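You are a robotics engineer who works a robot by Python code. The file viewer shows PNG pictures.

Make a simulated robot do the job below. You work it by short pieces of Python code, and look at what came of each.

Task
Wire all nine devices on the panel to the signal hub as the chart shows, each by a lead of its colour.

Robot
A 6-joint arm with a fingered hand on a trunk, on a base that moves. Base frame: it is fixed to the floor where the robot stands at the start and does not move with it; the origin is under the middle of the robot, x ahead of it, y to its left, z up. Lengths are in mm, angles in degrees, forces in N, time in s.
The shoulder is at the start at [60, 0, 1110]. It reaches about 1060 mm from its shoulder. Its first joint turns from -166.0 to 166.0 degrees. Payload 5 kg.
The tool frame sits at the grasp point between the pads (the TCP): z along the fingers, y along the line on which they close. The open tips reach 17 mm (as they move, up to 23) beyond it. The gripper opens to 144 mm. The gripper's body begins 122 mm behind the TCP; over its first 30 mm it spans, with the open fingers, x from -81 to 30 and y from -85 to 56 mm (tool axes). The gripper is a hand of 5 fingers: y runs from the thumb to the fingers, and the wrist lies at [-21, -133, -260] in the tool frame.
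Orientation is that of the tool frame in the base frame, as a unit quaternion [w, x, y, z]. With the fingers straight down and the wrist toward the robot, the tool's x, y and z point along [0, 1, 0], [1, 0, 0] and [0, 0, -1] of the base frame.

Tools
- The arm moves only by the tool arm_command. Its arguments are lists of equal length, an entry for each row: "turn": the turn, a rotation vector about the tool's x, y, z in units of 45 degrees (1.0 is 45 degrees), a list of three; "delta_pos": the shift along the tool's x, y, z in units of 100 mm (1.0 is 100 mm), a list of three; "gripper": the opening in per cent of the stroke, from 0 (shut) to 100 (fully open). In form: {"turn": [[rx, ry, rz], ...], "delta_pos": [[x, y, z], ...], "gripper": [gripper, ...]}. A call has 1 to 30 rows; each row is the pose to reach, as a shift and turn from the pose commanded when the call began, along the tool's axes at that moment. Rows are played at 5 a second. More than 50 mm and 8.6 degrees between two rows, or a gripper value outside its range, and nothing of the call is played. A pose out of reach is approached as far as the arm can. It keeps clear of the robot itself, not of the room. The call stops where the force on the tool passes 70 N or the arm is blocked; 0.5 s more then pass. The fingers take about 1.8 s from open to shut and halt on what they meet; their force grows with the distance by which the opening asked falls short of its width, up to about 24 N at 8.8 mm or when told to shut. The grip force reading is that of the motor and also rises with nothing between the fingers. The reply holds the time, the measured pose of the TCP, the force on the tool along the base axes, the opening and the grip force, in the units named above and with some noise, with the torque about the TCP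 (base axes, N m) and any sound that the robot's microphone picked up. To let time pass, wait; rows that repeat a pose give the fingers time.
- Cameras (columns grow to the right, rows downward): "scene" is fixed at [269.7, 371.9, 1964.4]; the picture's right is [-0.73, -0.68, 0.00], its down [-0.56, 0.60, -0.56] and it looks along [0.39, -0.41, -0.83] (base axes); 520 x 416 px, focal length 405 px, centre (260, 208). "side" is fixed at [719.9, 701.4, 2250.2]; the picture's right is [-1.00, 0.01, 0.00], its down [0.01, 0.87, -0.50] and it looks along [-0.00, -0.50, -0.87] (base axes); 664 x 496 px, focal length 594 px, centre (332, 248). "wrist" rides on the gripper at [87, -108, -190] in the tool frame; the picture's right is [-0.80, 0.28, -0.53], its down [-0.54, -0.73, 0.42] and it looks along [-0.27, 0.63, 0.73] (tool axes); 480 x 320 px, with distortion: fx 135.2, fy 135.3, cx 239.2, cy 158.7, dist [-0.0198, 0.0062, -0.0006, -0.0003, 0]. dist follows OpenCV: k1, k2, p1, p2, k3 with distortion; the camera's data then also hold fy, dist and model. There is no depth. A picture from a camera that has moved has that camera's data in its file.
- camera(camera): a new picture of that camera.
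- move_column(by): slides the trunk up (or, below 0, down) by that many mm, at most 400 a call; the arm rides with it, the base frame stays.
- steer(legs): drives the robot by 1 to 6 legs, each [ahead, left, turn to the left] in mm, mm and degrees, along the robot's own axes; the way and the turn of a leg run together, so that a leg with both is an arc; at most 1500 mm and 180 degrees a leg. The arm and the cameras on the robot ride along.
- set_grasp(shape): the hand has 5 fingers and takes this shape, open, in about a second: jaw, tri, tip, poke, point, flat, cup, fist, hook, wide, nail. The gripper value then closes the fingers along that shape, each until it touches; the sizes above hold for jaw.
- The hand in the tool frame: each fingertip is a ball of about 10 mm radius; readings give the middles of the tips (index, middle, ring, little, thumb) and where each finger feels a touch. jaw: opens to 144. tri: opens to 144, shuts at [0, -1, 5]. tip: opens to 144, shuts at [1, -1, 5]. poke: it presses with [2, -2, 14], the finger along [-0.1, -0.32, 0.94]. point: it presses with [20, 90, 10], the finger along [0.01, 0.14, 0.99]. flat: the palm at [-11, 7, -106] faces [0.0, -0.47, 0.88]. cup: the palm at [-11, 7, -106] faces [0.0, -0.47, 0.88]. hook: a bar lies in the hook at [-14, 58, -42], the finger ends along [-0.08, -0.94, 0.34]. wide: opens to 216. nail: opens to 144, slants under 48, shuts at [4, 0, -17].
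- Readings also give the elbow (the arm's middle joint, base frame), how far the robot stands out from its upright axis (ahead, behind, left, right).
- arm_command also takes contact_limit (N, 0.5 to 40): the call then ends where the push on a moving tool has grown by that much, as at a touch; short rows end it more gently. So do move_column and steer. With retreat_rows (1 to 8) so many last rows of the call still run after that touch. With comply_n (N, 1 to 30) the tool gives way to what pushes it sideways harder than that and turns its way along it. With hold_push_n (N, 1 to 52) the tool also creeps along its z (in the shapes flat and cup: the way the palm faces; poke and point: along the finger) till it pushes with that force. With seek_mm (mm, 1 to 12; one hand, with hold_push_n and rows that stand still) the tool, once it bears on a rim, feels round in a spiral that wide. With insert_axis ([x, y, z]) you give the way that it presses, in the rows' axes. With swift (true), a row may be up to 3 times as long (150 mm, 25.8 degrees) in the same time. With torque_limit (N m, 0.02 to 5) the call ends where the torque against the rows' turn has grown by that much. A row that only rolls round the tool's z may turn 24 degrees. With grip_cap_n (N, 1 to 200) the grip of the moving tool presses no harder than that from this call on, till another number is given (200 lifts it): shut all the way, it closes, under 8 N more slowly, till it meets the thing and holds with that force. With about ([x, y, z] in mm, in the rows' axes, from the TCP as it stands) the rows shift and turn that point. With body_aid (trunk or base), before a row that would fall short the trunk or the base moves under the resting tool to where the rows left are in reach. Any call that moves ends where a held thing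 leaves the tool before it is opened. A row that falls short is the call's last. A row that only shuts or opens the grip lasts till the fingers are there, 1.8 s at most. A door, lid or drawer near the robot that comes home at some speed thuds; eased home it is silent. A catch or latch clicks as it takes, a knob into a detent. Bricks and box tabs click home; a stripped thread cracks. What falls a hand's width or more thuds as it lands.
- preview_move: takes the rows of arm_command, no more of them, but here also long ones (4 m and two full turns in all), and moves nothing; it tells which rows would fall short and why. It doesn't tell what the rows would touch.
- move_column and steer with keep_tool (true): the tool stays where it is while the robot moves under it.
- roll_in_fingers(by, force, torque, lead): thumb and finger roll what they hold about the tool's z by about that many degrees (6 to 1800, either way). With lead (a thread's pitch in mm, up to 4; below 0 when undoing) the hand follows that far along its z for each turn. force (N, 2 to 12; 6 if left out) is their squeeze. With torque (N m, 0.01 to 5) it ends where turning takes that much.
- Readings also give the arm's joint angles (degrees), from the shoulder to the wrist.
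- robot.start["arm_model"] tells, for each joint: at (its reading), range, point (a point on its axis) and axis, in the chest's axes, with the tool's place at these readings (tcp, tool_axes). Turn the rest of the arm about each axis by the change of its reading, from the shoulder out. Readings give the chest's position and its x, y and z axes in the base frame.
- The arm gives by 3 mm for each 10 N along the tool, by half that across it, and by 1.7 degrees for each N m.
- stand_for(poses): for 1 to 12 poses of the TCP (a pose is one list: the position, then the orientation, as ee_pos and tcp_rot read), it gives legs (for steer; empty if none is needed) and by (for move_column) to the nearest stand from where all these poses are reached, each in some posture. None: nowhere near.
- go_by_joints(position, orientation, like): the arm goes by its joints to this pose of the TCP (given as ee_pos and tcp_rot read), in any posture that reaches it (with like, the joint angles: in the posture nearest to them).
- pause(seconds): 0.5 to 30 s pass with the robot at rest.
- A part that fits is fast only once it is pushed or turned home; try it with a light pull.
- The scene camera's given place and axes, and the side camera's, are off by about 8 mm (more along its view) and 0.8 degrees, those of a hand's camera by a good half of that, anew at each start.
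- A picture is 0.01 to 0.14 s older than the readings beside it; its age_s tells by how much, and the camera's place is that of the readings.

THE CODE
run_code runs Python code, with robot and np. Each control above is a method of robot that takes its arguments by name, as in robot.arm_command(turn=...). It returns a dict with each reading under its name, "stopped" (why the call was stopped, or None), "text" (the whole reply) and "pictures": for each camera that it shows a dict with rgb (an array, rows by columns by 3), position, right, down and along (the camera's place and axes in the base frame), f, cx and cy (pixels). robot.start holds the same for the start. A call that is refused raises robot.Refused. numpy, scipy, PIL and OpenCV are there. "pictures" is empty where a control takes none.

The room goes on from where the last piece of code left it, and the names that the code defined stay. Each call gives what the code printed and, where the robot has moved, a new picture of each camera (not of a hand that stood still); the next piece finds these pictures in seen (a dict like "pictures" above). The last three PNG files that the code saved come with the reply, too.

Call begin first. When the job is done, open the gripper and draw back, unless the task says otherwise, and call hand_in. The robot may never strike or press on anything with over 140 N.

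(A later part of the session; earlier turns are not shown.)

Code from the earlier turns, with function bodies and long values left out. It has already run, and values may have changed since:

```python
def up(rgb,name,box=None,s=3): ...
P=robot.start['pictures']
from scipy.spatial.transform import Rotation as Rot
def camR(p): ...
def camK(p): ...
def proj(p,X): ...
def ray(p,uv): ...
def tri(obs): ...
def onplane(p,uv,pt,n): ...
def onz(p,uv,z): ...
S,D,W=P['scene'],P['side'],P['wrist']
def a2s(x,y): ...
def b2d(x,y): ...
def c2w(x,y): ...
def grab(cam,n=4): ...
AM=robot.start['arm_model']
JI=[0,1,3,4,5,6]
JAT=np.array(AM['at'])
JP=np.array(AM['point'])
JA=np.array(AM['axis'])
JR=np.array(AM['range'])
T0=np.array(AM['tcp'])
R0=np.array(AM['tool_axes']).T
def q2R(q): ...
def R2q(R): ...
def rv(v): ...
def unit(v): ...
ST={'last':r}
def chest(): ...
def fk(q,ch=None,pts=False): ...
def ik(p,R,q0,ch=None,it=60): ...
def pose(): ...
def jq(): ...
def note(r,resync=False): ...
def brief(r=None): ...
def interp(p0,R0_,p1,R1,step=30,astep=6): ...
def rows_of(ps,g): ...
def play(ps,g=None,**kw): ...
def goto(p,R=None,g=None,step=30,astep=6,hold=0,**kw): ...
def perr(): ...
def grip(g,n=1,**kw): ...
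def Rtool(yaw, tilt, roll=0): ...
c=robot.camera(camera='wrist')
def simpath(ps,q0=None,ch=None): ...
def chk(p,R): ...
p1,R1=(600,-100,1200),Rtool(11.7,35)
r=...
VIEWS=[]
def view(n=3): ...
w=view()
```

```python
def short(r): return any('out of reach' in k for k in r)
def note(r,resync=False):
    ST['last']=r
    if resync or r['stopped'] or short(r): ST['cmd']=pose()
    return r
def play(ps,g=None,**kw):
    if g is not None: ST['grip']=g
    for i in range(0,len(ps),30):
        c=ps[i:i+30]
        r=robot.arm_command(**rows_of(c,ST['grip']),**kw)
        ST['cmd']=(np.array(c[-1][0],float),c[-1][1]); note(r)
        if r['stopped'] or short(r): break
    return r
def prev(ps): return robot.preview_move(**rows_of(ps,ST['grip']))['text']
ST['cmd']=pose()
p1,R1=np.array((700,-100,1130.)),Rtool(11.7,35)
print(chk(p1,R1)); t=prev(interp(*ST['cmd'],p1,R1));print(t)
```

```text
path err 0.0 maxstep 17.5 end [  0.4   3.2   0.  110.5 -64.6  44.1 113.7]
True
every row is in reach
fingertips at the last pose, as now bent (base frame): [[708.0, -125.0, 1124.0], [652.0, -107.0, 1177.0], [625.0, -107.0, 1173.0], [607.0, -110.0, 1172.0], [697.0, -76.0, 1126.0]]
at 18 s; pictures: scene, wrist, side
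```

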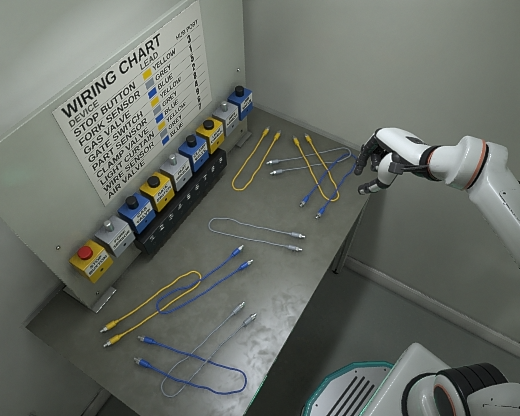

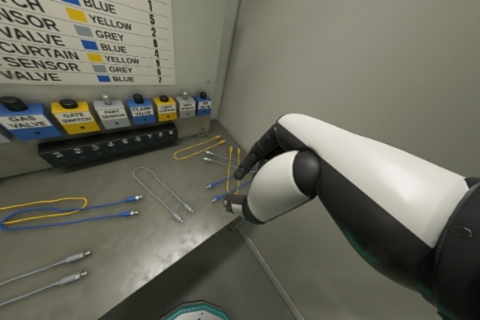

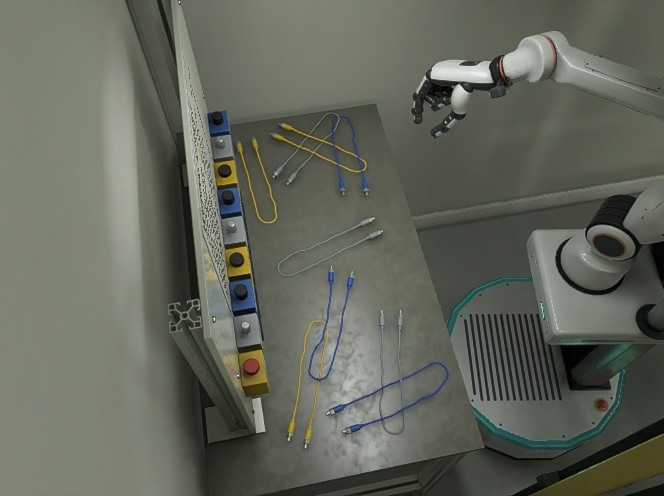

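```python
def safe(p,R=None,**kw):
    R=ST['cmd'][1] if R is None else R
    ps=interp(*ST['cmd'],np.array(p,float),R)
    if len(ps)>30: ps=ps[len(ps)%2==0::2] if len(ps)<=60 else ps
    t=prev(ps[-30:])
    if 'every row is in reach' not in t: print('PREVIEW',t); raise RuntimeError('not in reach')
    r=goto(p,R,**kw)
    if r['stopped'] or short(r): brief(r); raise RuntimeError('stopped')
    return r
safe(p1,R1,hold=2);brief();print(perr()); w=view();up(w['rgb'],'a.png',None,3)
safe((800,-20,980),Rtool(11.7,50),hold=2);brief();print(perr()); w=view();up(w['rgb'],'b.png',None,3)
```

```text
t 21.3 p [699.7, -102.0, 1130.2] F [-0.4, 1.4, 0.6] w 28.7 gf 0.1 q [0.6, 3.0, 0.0, 110.9, -65.0, 44.1, 113.9]  {'mean force': [-0.03, 0.14, 0.14], "joints allow a turn about the tool's z of": [160.0, -30.0]}
(array([-0.3, -2. ,  0.2]), array([-0.3, -0. , -0.1]))
PREVIEW would fall short: row 7 (row 7: joint 6 at its end (1 is at the shoulder); short by 28.0 mm and 3.0 degrees; another posture of the arm reaches the last pose; with body_aid the robot looks for a place from which the rows are in reach)
fingertips at the last pose, as now bent (base frame): [[809.0, -46.0, 975.0], [741.0, -30.0, 1013.0], [716.0, -30.0, 1002.0], [700.0, -32.0, 996.0], [798.0, 3.0, 976.0]]
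Traceback (most recent call last):
  File "code7", line 12, in <module>
    safe((800,-20,980),Rtool(11.7,50),hold=2);brief();print(perr()); w=view();up(w['rgb'],'b.png',None,3)
    ~~~~^^^^^^^^^^^^^^^^^^^^^^^^^^^^^^^^^^^^^
  File "code7", line 7, in safe
    if 'every row is in reach' not in t: print('PREVIEW',t); raise RuntimeError('not in reach')
                                                             ^^^^^^^^^^^^^^^^^^^^^^^^^^^^^^^^^^
RuntimeError: not in reach
at 22 s; pictures: scene, wrist, side, a.png
```

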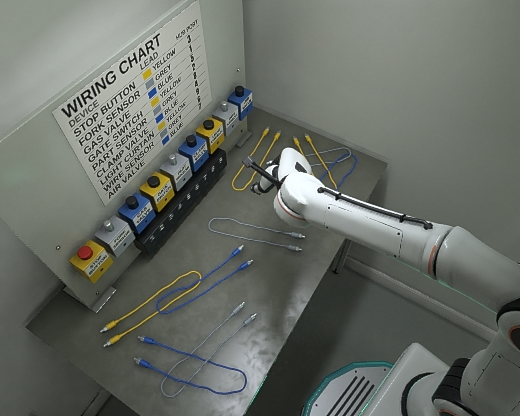

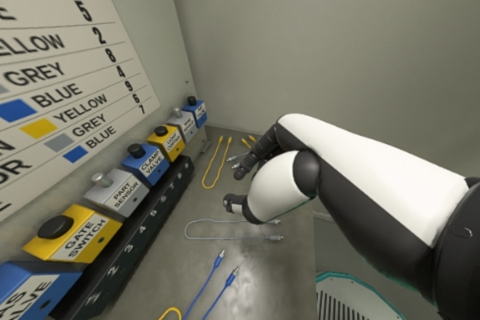

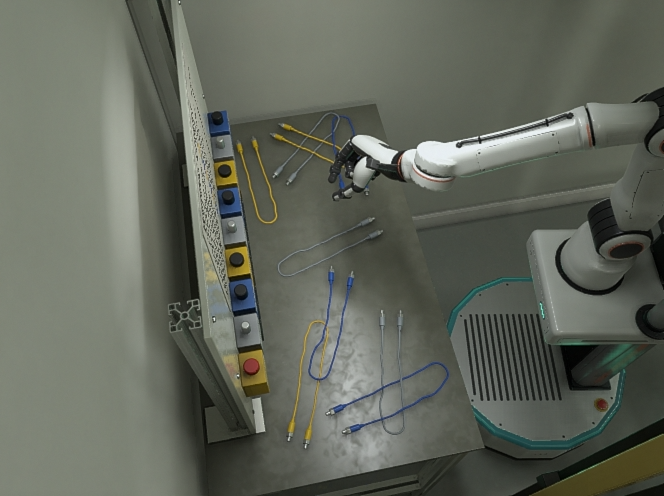

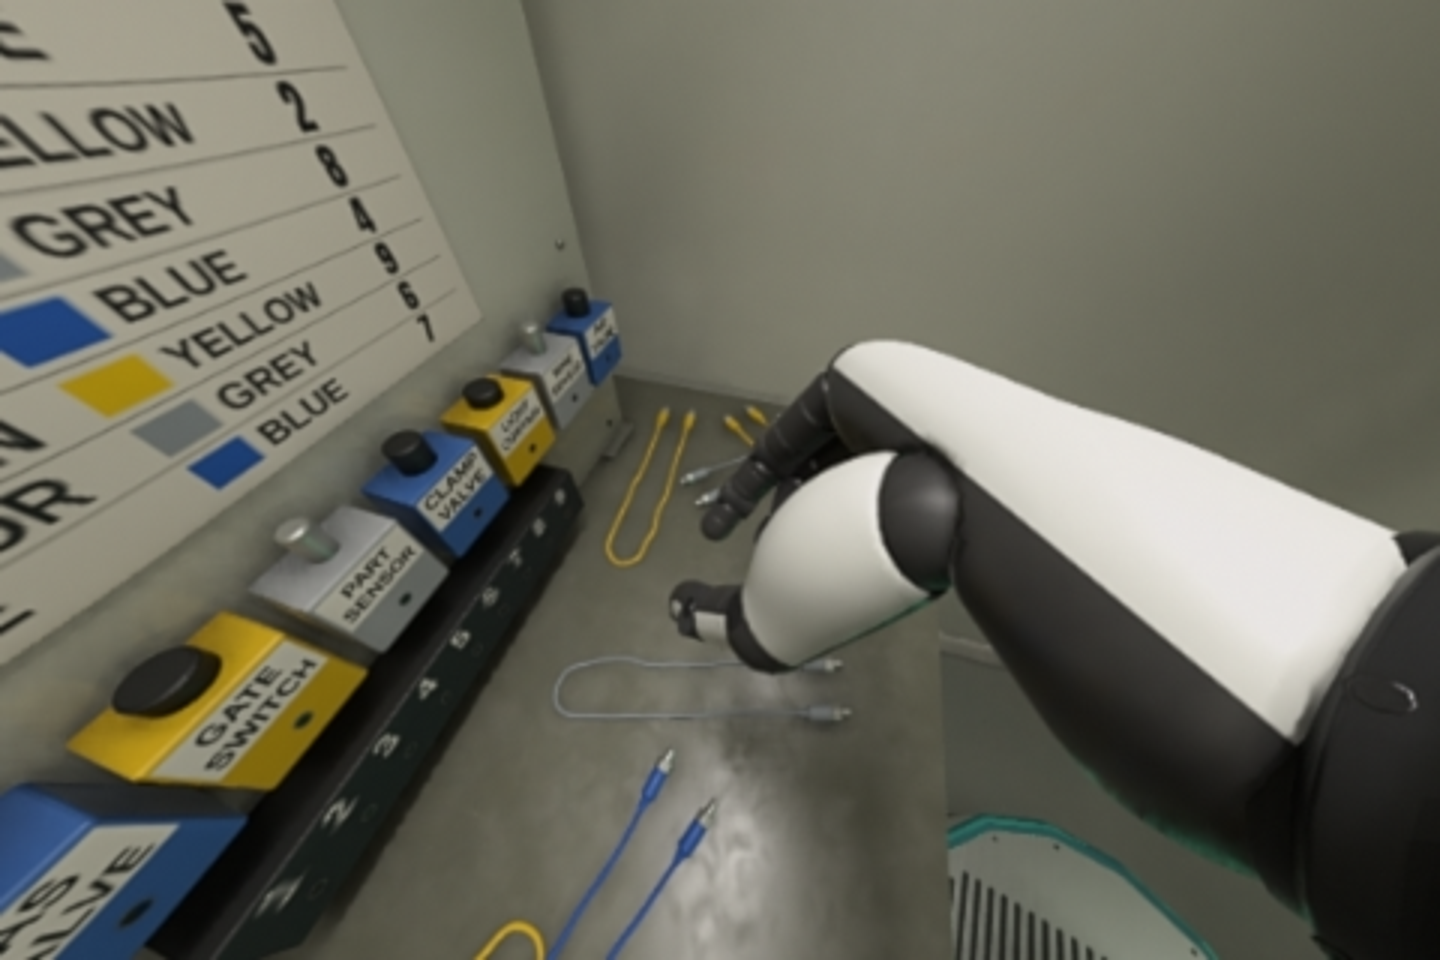

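```python
ENV=dict(o=np.array([905.,0,1060]),yaw=11.7,zt=880.)
def pframe():
    a=np.radians(ENV['yaw']); return np.array([np.cos(a),np.sin(a),0]),np.array([np.sin(a),-np.cos(a),0])
def toP(X):
    d,u=pframe(); Y=np.array(X,float)-np.r_[ENV['o'][:2],0]; return np.stack([Y@u,Y@d,Y[...,2]],-1)   # right, into panel, z
def frP(u_,d_,z):
    d,u=pframe(); return np.r_[ENV['o'][:2],0]+u*u_+d*d_+np.array([0,0,z])
HS=np.array([(3,35,-15,11),(5,48,-42,12),(10,45,-90,15),(3,-35,-20,12),(8,-45,-58,17),(10,-45,-90,24),(-15,45,-45,12),(-38,42,-55,12),(-60,35,-65,12),(-15,15,-45,11),(-38,12,-58,11),(-58,5,-70,11),
 (0,25,-115,30),(-50,25,-115,30),(0,-20,-145,30),(-50,-20,-145,30),(-21,-60,-170,42),(-21,-91,-204,42),(87,-108,-190,28),(85,-125,-215,20),(-21,-133,-260,55)],float)
def spheres(q,ch=None):
    t,R,o,a=fk(q,ch,True)
    L=[np.c_[HS[:,:3]@R.T+t,HS[:,3]]]
    wr=o[4]; el=o[2]; f0=o[3]
    # forearm axis runs from o[3] along a[3]
    s=(wr-f0)@a[3]
    L.append(np.array([np.r_[f0+a[3]*k,55] for k in np.linspace(-100,s,7)]))
    L.append(np.array([np.r_[o[1]+(el-o[1])*k,70] for k in (0.5,0.75,1)]))
    return np.vstack(L)
def clear(q,ch=None):
    Sp=spheres(q,ch);Y=toP(Sp[:,:3]);r=Sp[:,3]
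    dz=np.where(Y[:,1]>-470-r,Y[:,2]-ENV['zt']-r,999)
    du=np.maximum(np.abs(Y[:,0])-370,0)
    dev=np.sqrt(np.maximum(-Y[:,1],0)**2+np.maximum(Y[:,2]-1145,0)**2+du**2)-r
    du2=np.maximum(np.abs(Y[:,0])-430,0)
    ch_=np.sqrt(np.maximum(55-Y[:,1],0)**2+np.maximum(Y[:,2]-1620,0)**2+du2**2)-r
    wall=545-Y[:,0]-r
    back=150-Y[:,1]-r
    return dict(table=dz.min(),dev=dev.min(),chart=ch_.min(),wall=wall.min(),back=back.min())
print('wall in panel frame',toP(np.array([[316.4,-677.6,0],[-325.8,-772.7,0],[590.6,-637.5,0],[572.5,-591.3,880],[378.9,434.9,880],[1010,-514,880]])))
def plan(ps,q0=None,ch=None):
    qs,e,mj=simpath(ps,q0,ch); c=[clear(q,ch) for q in qs]
    return qs,e,mj,{k:round(min(x[k] for x in c)) for k in c[0]}
def resync():
    note(robot.pause(seconds=0.5),True)
def safe(p,R=None,mc=8,**kw):
    R=ST['cmd'][1] if R is None else R
    ps=interp(*ST['cmd'],np.array(p,float),R)
    qs,e,mj,c=plan(ps)
    if min(c.values())<mc: raise RuntimeError('clearance %s'%c)
    k=int(np.ceil(len(ps)/30)); t=prev(ps[::-1][::k][::-1])
    if 'every row is in reach' not in t: print('PREVIEW',t); raise RuntimeError('not in reach')
    r=goto(p,R,**kw)
    if r['stopped'] or short(r): brief(r); raise RuntimeError('stopped')
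    return r
resync()
cand=[(frP(0,-130,1000),Rtool(40,30)),(frP(0,-110,960),Rtool(70,40)),(frP(150,-110,980),Rtool(60,40)),(frP(300,-130,1020),Rtool(60,35)),(frP(200,-200,1150),Rtool(90,20)),(frP(0,-200,1200),Rtool(70,35)),(frP(-200,-130,1020),Rtool(80,35)),(frP(-200,-130,1020),Rtool(40,30))]
q=jq();cur=ST['cmd']
for p,R in cand:
    qs,e,mj,c=plan(interp(*cur,p,R),q);q=qs[-1];cur=(p,R);print(p,q,round(e,1),round(mj),c,toP(p+R@[87,-108,-190]))
```

```text
wall in panel frame [[  544.2  -713.8     0. ]
 [  507.1 -1361.9     0. ]
 [  560.5  -437.1     0. ]
 [  511.6  -445.5   880. ]
 [ -532.6  -427.    880. ]
 [  524.6    -1.4   880. ]]
[ 777.7  -26.4 1000. ] [  2.4  21.1   0.  105.1 -54.1  15.1  99.4] 0.0 6 {'table': 123, 'dev': 107, 'chart': 162, 'wall': 433, 'back': 257} [ -85.8 -198.5 1208. ]
[797.3 -22.3 960. ] [ 15.4  34.    0.   96.1  75.2  32.3 -60.3] 0.0 69 {'table': 79, 'dev': 69, 'chart': 124, 'wall': 404, 'back': 219} [  -9.5 -231.  1161.5]
[ 827.7 -169.2  980. ] [ 25.2  39.3   0.   84.   62.4  33.9 -46.5] 0.0 3 {'table': 83, 'dev': 71, 'chart': 126, 'wall': 265, 'back': 221} [ 119.6 -227.5 1181.5]
[ 838.5 -320.1 1020. ] [ 34.6  51.    0.   55.7  34.2  50.5 -32.7] 0.0 6 {'table': 107, 'dev': 81, 'chart': 136, 'wall': 119, 'back': 231} [ 256.3 -235.7 1225.5]
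[ 749.7 -236.4 1150. ] [ 32.   36.9   0.   55.9  14.9  78.3 -56.4] 0.0 5 {'table': 165, 'dev': 102, 'chart': 157, 'wall': 134, 'back': 252} [ 161.7 -302.4 1358.3]
[ 709.2  -40.6 1200. ] [ 18.3   7.1   0.   96.   28.8  48.5 -21.8] 0.0 8 {'table': 281, 'dev': 153, 'chart': 200, 'wall': 239, 'back': 295} [ -24.7 -311.7 1405.5]
[ 737.1  169.5 1020. ] [ -2.9  20.4   0.  105.   61.1  22.9 -38.6] 0.0 5 {'table': 143, 'dev': 81, 'chart': 136, 'wall': 430, 'back': 231} [-204.9 -244.3 1225.5]
[ 737.1  169.5 1020. ] [-20.   18.    0.  106.2 -69.1  34.3 118.9] 0.0 54 {'table': 143, 'dev': 84, 'chart': 139, 'wall': 605, 'back': 234} [-285.8 -198.5 1228. ]
at 22 s; pictures: scene, wrist, side
```

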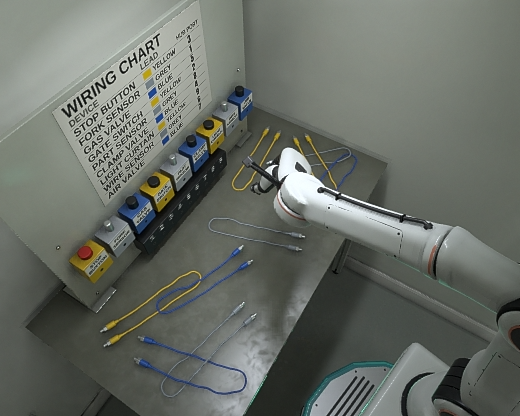

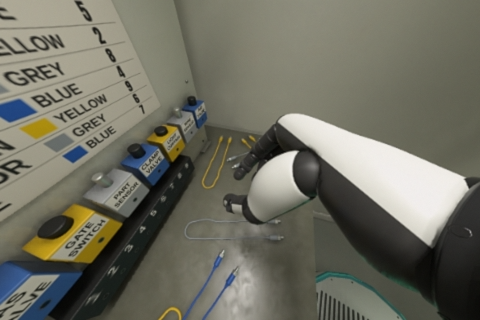

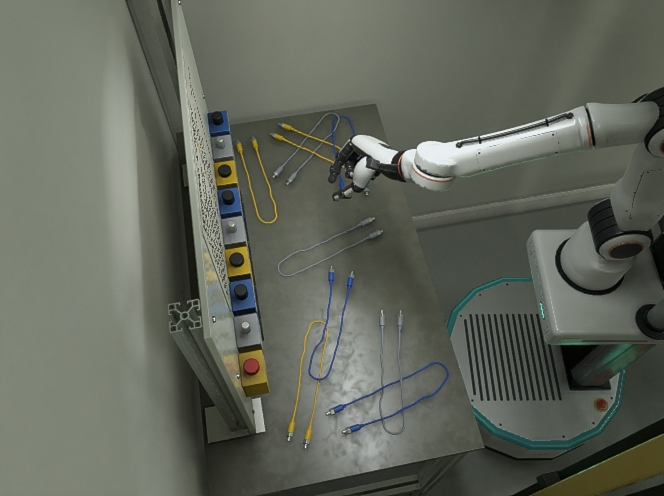

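```python
def chz(z): 
    cp,cR=chest(); return np.array([cp[0],cp[1],z]),cR
def iks(p,R,ch=None):
    a=-np.degrees(np.arctan2(p[1],p[0])); sols=[]
    for q5,q6,q7 in [(-60,60,100),(0,70,0),(60,60,-100),(100,-60,0),(-100,-60,0),(20,120,-150),(-20,120,150)]:
        q,e=ik(np.array(p,float),R,[a,30,0,80,q5,q6,q7],ch,it=60)
        if e<0.5 and not any(np.abs(q-s).max()<2 for s in sols): sols.append(q)
    return sols
for z in [1110,950,850]:
    print('trunk',z)
    for nm,p in [('dev1',frP(-328,-20,1060)),('dev9',frP(328,-20,1060)),('hub1',frP(-165,-20,955)),('hub9',frP(165,-20,955))]:
        print('  ',nm,[np.round(s[JI]).astype(int).tolist() for s in iks(p,Rtool(11.7,30),chz(z)) if s[5]>0])
    for p in [(650,0,890),(750,-400,890),(650,300,890)]:
        print('  pick',p)
        for yaw in range(-180,180,30):
            print('      ',yaw,[np.round(s[JI]).astype(int).tolist() for s in iks(p,Rtool(yaw,30),chz(z))]) if z==950 else None
```

```text
trunk 1110
   dev1 [[-35, 53, 45, -74, 93, 105]]
   dev9 []
   hub1 [[-22, 47, 70, -71, 65, 122]]
   hub9 [[6, 51, 63, -60, 43, 104]]
  pick (650, 0, 890)
  pick (750, -400, 890)
  pick (650, 300, 890)
trunk 950
   dev1 []
   dev9 []
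   hub1 [[-22, 40, 59, -69, 80, 102]]
   hub9 [[6, 45, 51, -52, 60, 82]]
  pick (650, 0, 890)
       -180 []
       -150 []
       -120 []
       -90 []
       -60 [[-17, 40, 68, -81, 132, 130]]
       -30 [[-20, 24, 94, -75, 98, 134]]
       0 [[-17, 9, 114, -74, 66, 131], [-17, 9, 114, 142, -66, -13]]
       30 [[-6, -1, 125, -67, 31, 116], [-6, -1, 125, 128, -31, -48]]
       60 [[9, 1, 124, 38, 16, -10]]
       90 [[18, 12, 110, 46, 49, -61], [18, 12, 110, -109, -49, 145]]
       120 [[20, 27, 89, 28, 80, -84], [20, 27, 89, -106, -80, 142]]
       150 [[16, 44, 62, 5, 114, -109], [16, 44, 62, -100, -114, 146]]
  pick (750, -400, 890)
       -180 []
       -150 []
       -120 []
       -90 []
       -60 []
       -30 [[19, 41, 67, -69, 73, 112], [19, 41, 67, 151, -73, -28]]
       0 [[26, 30, 83, -53, 37, 95], [26, 30, 83, 146, -37, -66]]
       30 [[36, 32, 81, 13, 26, 13], [36, 32, 81, -154, -26, -154]]
       60 [[43, 45, 61, 29, 57, -40], [43, 45, 61, -121, -57, 170]]
       90 []
       120 []
       150 []
  pick (650, 300, 890)
       -180 []
       -150 []
       -120 []
       -90 []
       -60 []
       -30 [[-43, 53, 46, -92, 142, 114], [-43, 53, 46, -161, -142, 45]]
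       0 [[-44, 33, 80, -76, 98, 128]]
       30 [[-41, 18, 102, -72, 63, 126], [-41, 18, 102, 142, -63, -20]]
       60 [[-31, 10, 113, -61, 28, 108], [-31, 10, 113, 133, -28, -58]]
       90 [[-18, 12, 110, 36, 20, -12]]
       120 [[-11, 23, 94, 41, 53, -57], [-11, 23, 94, -112, -53, 151]]
       150 [[-9, 40, 68, 23, 87, -81], [-9, 40, 68, -106, -87, 150]]
trunk 850
   dev1 []
   dev9 []
   hub1 [[-22, 42, 42, -71, 94, 85]]
   hub9 [[6, 50, 29, -52, 78, 65]]
  pick (650, 0, 890)
  pick (750, -400, 890)
  pick (650, 300, 890)
at 22 s; pictures: none, as the robot has not moved
```

```python
cand=[(frP(100,-100,1030),Rtool(11.7,35,-40)),(frP(0,-70,990),Rtool(20,40,-55)),(frP(130,-70,990),Rtool(20,40,-55)),(frP(260,-70,1000),Rtool(15,38,-50)),(frP(340,-90,1040),Rtool(11.7,30,-35)),(frP(200,-180,1050),Rtool(20,10)),(frP(200,-200,1080),Rtool(85,5)),(frP(0,-220,1180),Rtool(85,15)),(frP(-100,-150,1000),Rtool(95,20)),(frP(-250,-150,1030),Rtool(100,15)),(frP(-200,-200,1020),Rtool(30,0)),(frP(-200,-100,1020),Rtool(20,35,-20))]
q=jq();cur=ST['cmd']
for p,R in cand:
    qs,e,mj,c=plan(interp(*cur,p,R),q);q=qs[-1];cur=(p,R);print(p,q,round(e,1),round(mj),c,toP(p+R@[87,-108,-190]))
```

```text
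[ 827.4 -118.2 1030. ] [  -7.4   37.7    0.    98.1 -130.2   74.8  143.9] 0.0 12 {'table': 129, 'dev': 95, 'chart': 150, 'wall': 416, 'back': 245} [-114.9 -137.7 1118. ]
[836.5 -14.2 990. ] [ -14.5   48.5    0.    99.3 -154.3   94.2  147.8] 0.0 6 {'table': 52, 'dev': 65, 'chart': 120, 'wall': 440, 'back': 215} [-216.6 -157.7 1017.1]
[ 862.8 -141.5  990. ] [  -0.9   49.5    0.    97.3 -163.7   86.3  155.3] 0.0 3 {'table': 52, 'dev': 65, 'chart': 120, 'wall': 380, 'back': 215} [ -86.6 -157.7 1017.1]
[ 889.2 -268.8 1000. ] [   8.7   51.3    0.    86.6 -156.2   71.   156.3] 0.0 3 {'table': 59, 'dev': 65, 'chart': 120, 'wall': 256, 'back': 215} [  38.  -131.3 1047.9]
[ 885.8 -351.2 1040. ] [  13.8   46.4    0.    75.7 -120.9   48.4  136.6] 0.0 11 {'table': 105, 'dev': 70, 'chart': 125, 'wall': 174, 'back': 220} [ 132.2 -109.7 1148.5]
[ 769.3 -232.3 1050. ] [ 12.4  30.5   0.   77.8 -50.5  56.5  64.4] 0.0 12 {'table': 148, 'dev': 91, 'chart': 144, 'wall': 190, 'back': 239} [  85.5 -143.5 1252.2]
[ 749.7 -236.4 1080. ] [ 26.1  29.4   0.   74.6  10.   51.9 -45.5] 0.0 12 {'table': 177, 'dev': 142, 'chart': 183, 'wall': 249, 'back': 278} [ 101.8 -283.3 1276.9]
[ 689.6  -44.6 1180. ] [ 14.1   8.7   0.   90.5   9.4  55.2 -29.9] 0.0 3 {'table': 217, 'dev': 144, 'chart': 199, 'wall': 273, 'back': 294} [ -64.4 -313.4 1386. ]
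[ 737.8   67.5 1000. ] [  5.6  24.8   0.   96.   36.5  37.  -47.4] 0.0 4 {'table': 124, 'dev': 91, 'chart': 146, 'wall': 445, 'back': 241} [-129.3 -255.3 1208.3]
[ 707.4  214.4 1030. ] [-10.9  19.9   0.   97.2  17.7  31.4 -21.3] 0.0 5 {'table': 129, 'dev': 90, 'chart': 145, 'wall': 524, 'back': 240} [-288.  -256.9 1236. ]
[ 668.6  155.3 1020. ] [-26.3  26.2   0.   87.4 -63.4  81.8  78.5] 0.0 17 {'table': 144, 'dev': 95, 'chart': 150, 'wall': 649, 'back': 245} [-329.9 -151.3 1210. ]
[ 766.5  175.6 1020. ] [ -31.7   32.2    0.    96.1 -100.7   72.2  138.2] 0.0 9 {'table': 133, 'dev': 91, 'chart': 146, 'wall': 674, 'back': 241} [-364.5 -162.1 1176.2]
at 22 s; pictures: none, as the robot has not moved
```

```python
S0=dict(P['scene']);D0=dict(P['side'])
for p,R in cand[:5]:
    safe(p,R,hold=2); w=view(4); print(perr())
def gam(rgb,g=0.6,k=1.0): return np.clip(255*(k*np.asarray(rgb,float)/255)**g,0,255)
up(gam(VIEWS[-4]['rgb']),'a.png',None,3);up(gam(VIEWS[-3]['rgb']),'b.png',None,3);up(gam(VIEWS[-2]['rgb']),'c.png',None,3)
```

```text
(array([ 0.8, -1.1, -1. ]), array([-0.3,  0.1, -0.1]))
(array([-2.5, -1.5, -0.5]), array([-0.1,  0.1,  0. ]))
(array([-0.2, -0.5, -1.2]), array([-0. ,  0.1,  0.2]))
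(array([ 1.3,  0.8, -2.1]), array([ 0. , -0.1,  0.3]))
(array([ 1.3, -2.4, -0.1]), array([-0.4,  0. ,  0.2]))
at 33 s; pictures: scene, wrist, side, a.png, b.png, c.png
```

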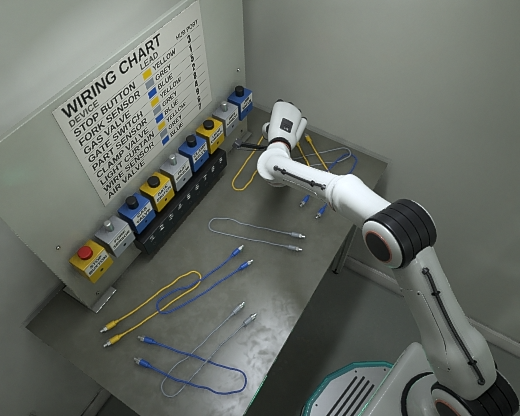

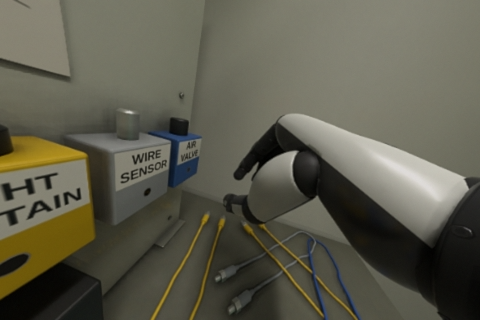

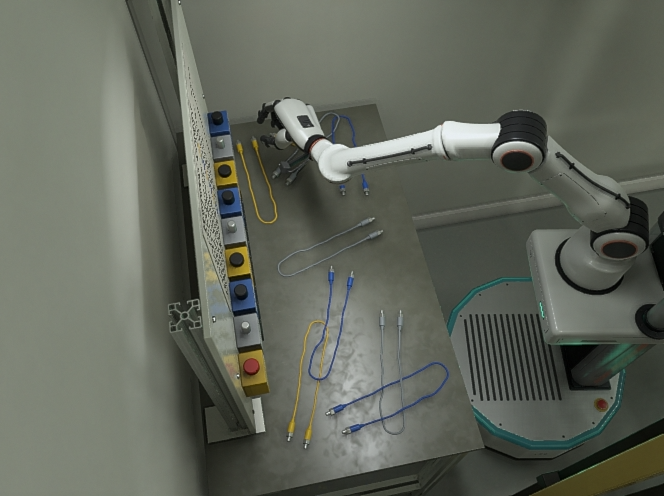

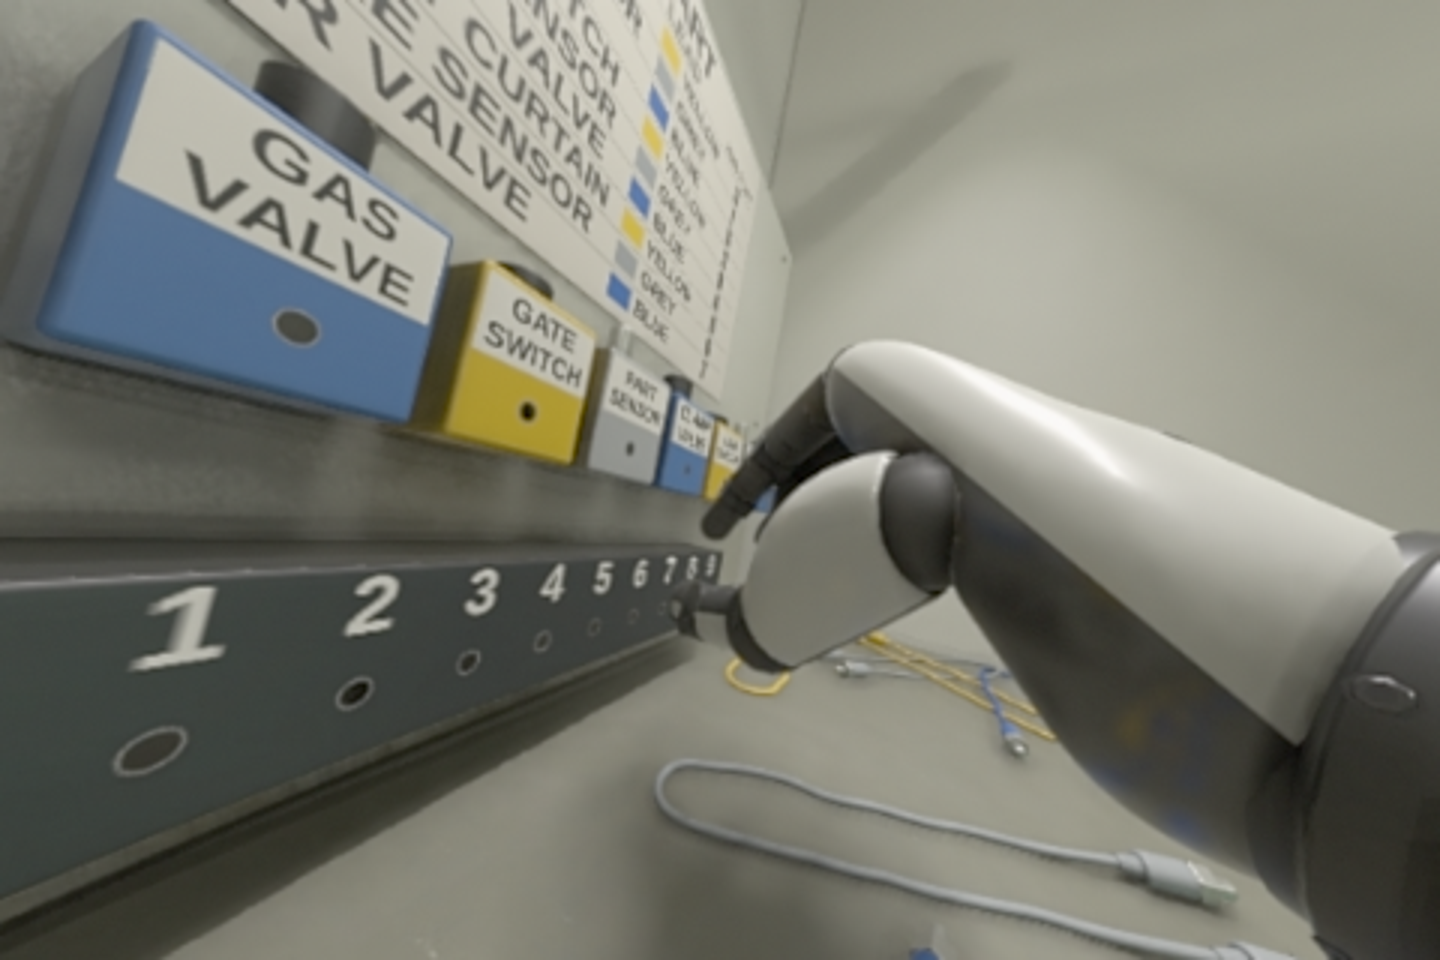

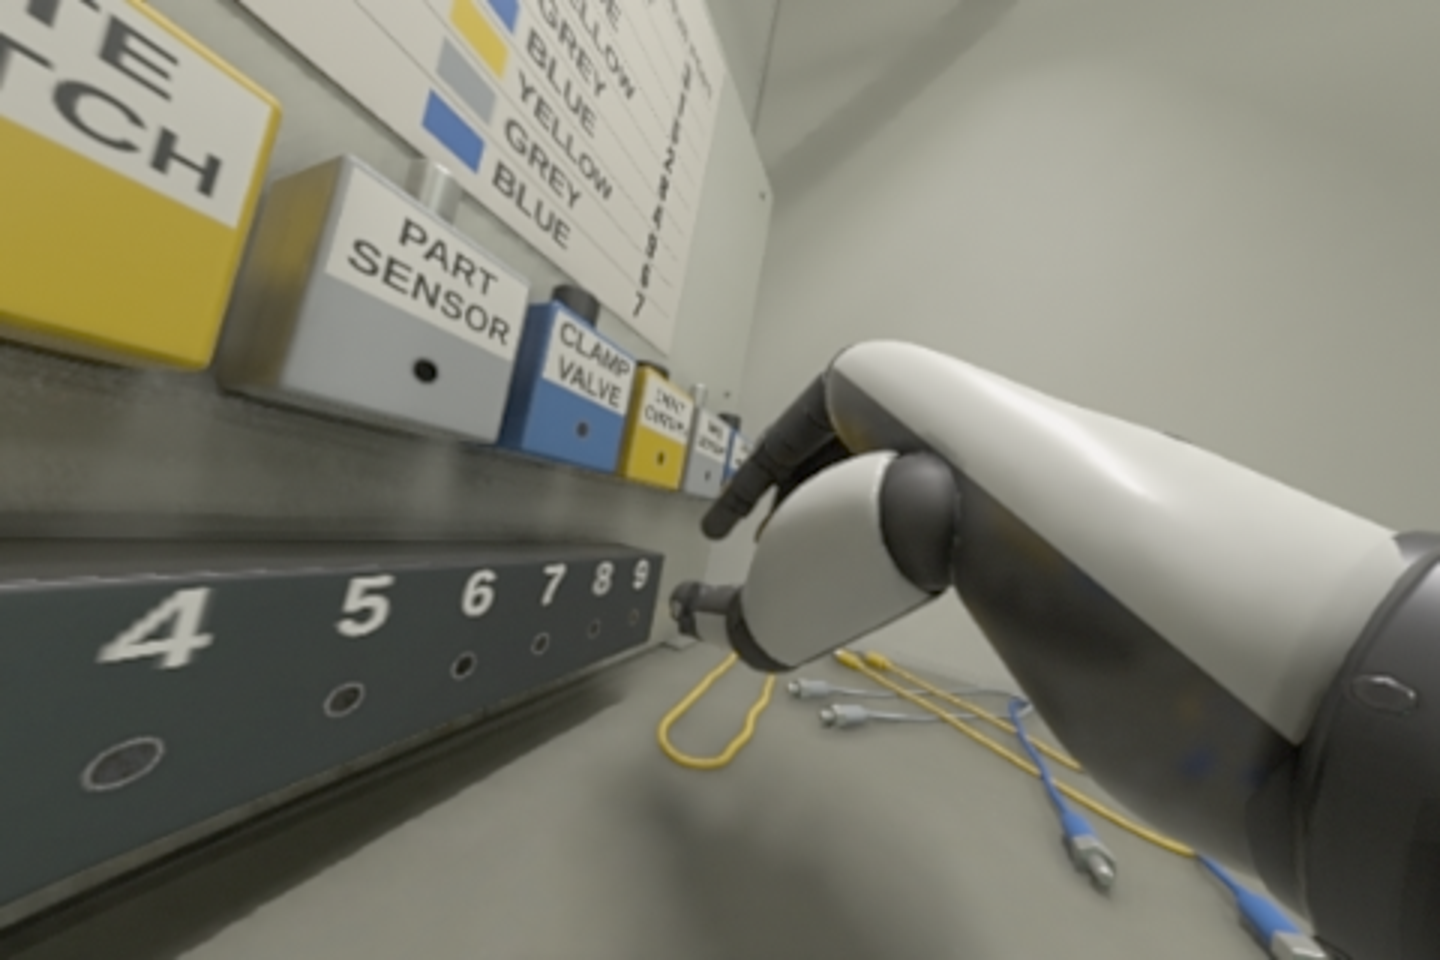

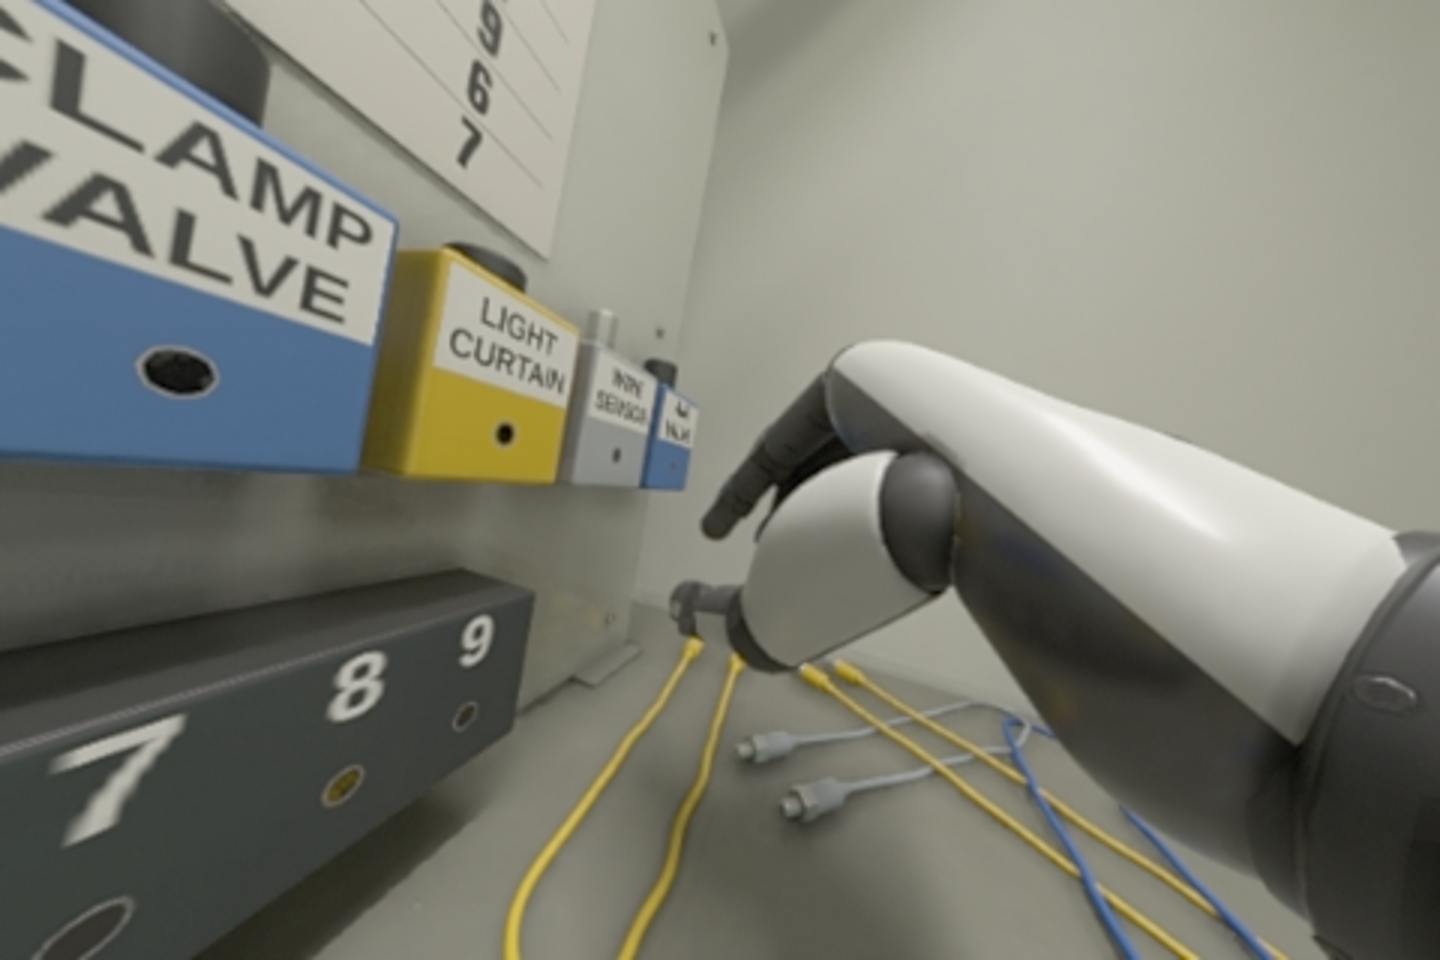

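```python
for p,R in cand[5:]+[(frP(-110,-70,990),Rtool(22,40,-55))]:
    safe(p,R,hold=2); w=view(4); print(perr())
up(gam(VIEWS[-6]['rgb'],.8),'a.png',None,3);up(gam(VIEWS[-4]['rgb'],.8),'b.png',None,3);up(gam(VIEWS[-1]['rgb']),'c.png',None,3)
print(len(VIEWS))
for w in VIEWS:
    p,R=w['pose']; print(R.T@(w['position']-p), np.round(camR(w)@R,4).tolist()[2])
```

```text
(array([ 0.9, -2.3, -0.9]), array([ 0.1, -0. , -0.1]))
(array([ 1.3, -0.2, -0.5]), array([ 0.4,  0. , -0. ]))
(array([-1.3, -1.9, -0.1]), array([ 0. ,  0.1, -0.1]))
(array([-0.5, -0.3, -2.2]), array([0. , 0.2, 0.2]))
(array([ 0.9, -1.9,  0.2]), array([ 0. ,  0. , -0.1]))
(array([0.2, 0.7, 0. ]), array([-0.1, -0.1,  0. ]))
(array([-0.3, -0.3,  0. ]), array([-0.2,  0. , -0. ]))
(array([ 1.2,  0.4, -0.7]), array([-0.1,  0.2,  0. ]))
15
[  87.4 -108.2 -189.8] [-0.2683, 0.6276, 0.7308]
[  87.6 -107.6 -189.2] [-0.2688, 0.626, 0.7321]
[  87.5 -108.9 -190.3] [-0.2663, 0.6249, 0.7339]
[  87.9 -108.7 -189.4] [-0.2666, 0.6254, 0.7334]
[  87.3 -107.8 -190.2] [-0.2679, 0.6278, 0.7308]
[  87.9 -107.6 -188.4] [-0.271, 0.6271, 0.7303]
[  89.2 -109.6 -189.3] [-0.27, 0.6247, 0.7327]
[  87.2 -107.3 -188.5] [-0.2678, 0.6275, 0.7311]
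[  86.8 -107.5 -189.6] [-0.2669, 0.627, 0.7319]
[  87.3 -107.3 -189.7] [-0.2678, 0.6263, 0.7322]
[  88.  -108.6 -189.7] [-0.2707, 0.6279, 0.7297]
[  89.1 -109.9 -188.5] [-0.2677, 0.6273, 0.7313]
[  87.8 -108.5 -187.5] [-0.2658, 0.6278, 0.7316]
[  88.2 -108.6 -190.2] [-0.2695, 0.6259, 0.7318]
[  86.6 -108.8 -188.3] [-0.2669, 0.6259, 0.7328]
at 54 s; pictures: scene, wrist, side, a.png, b.png, c.png
```

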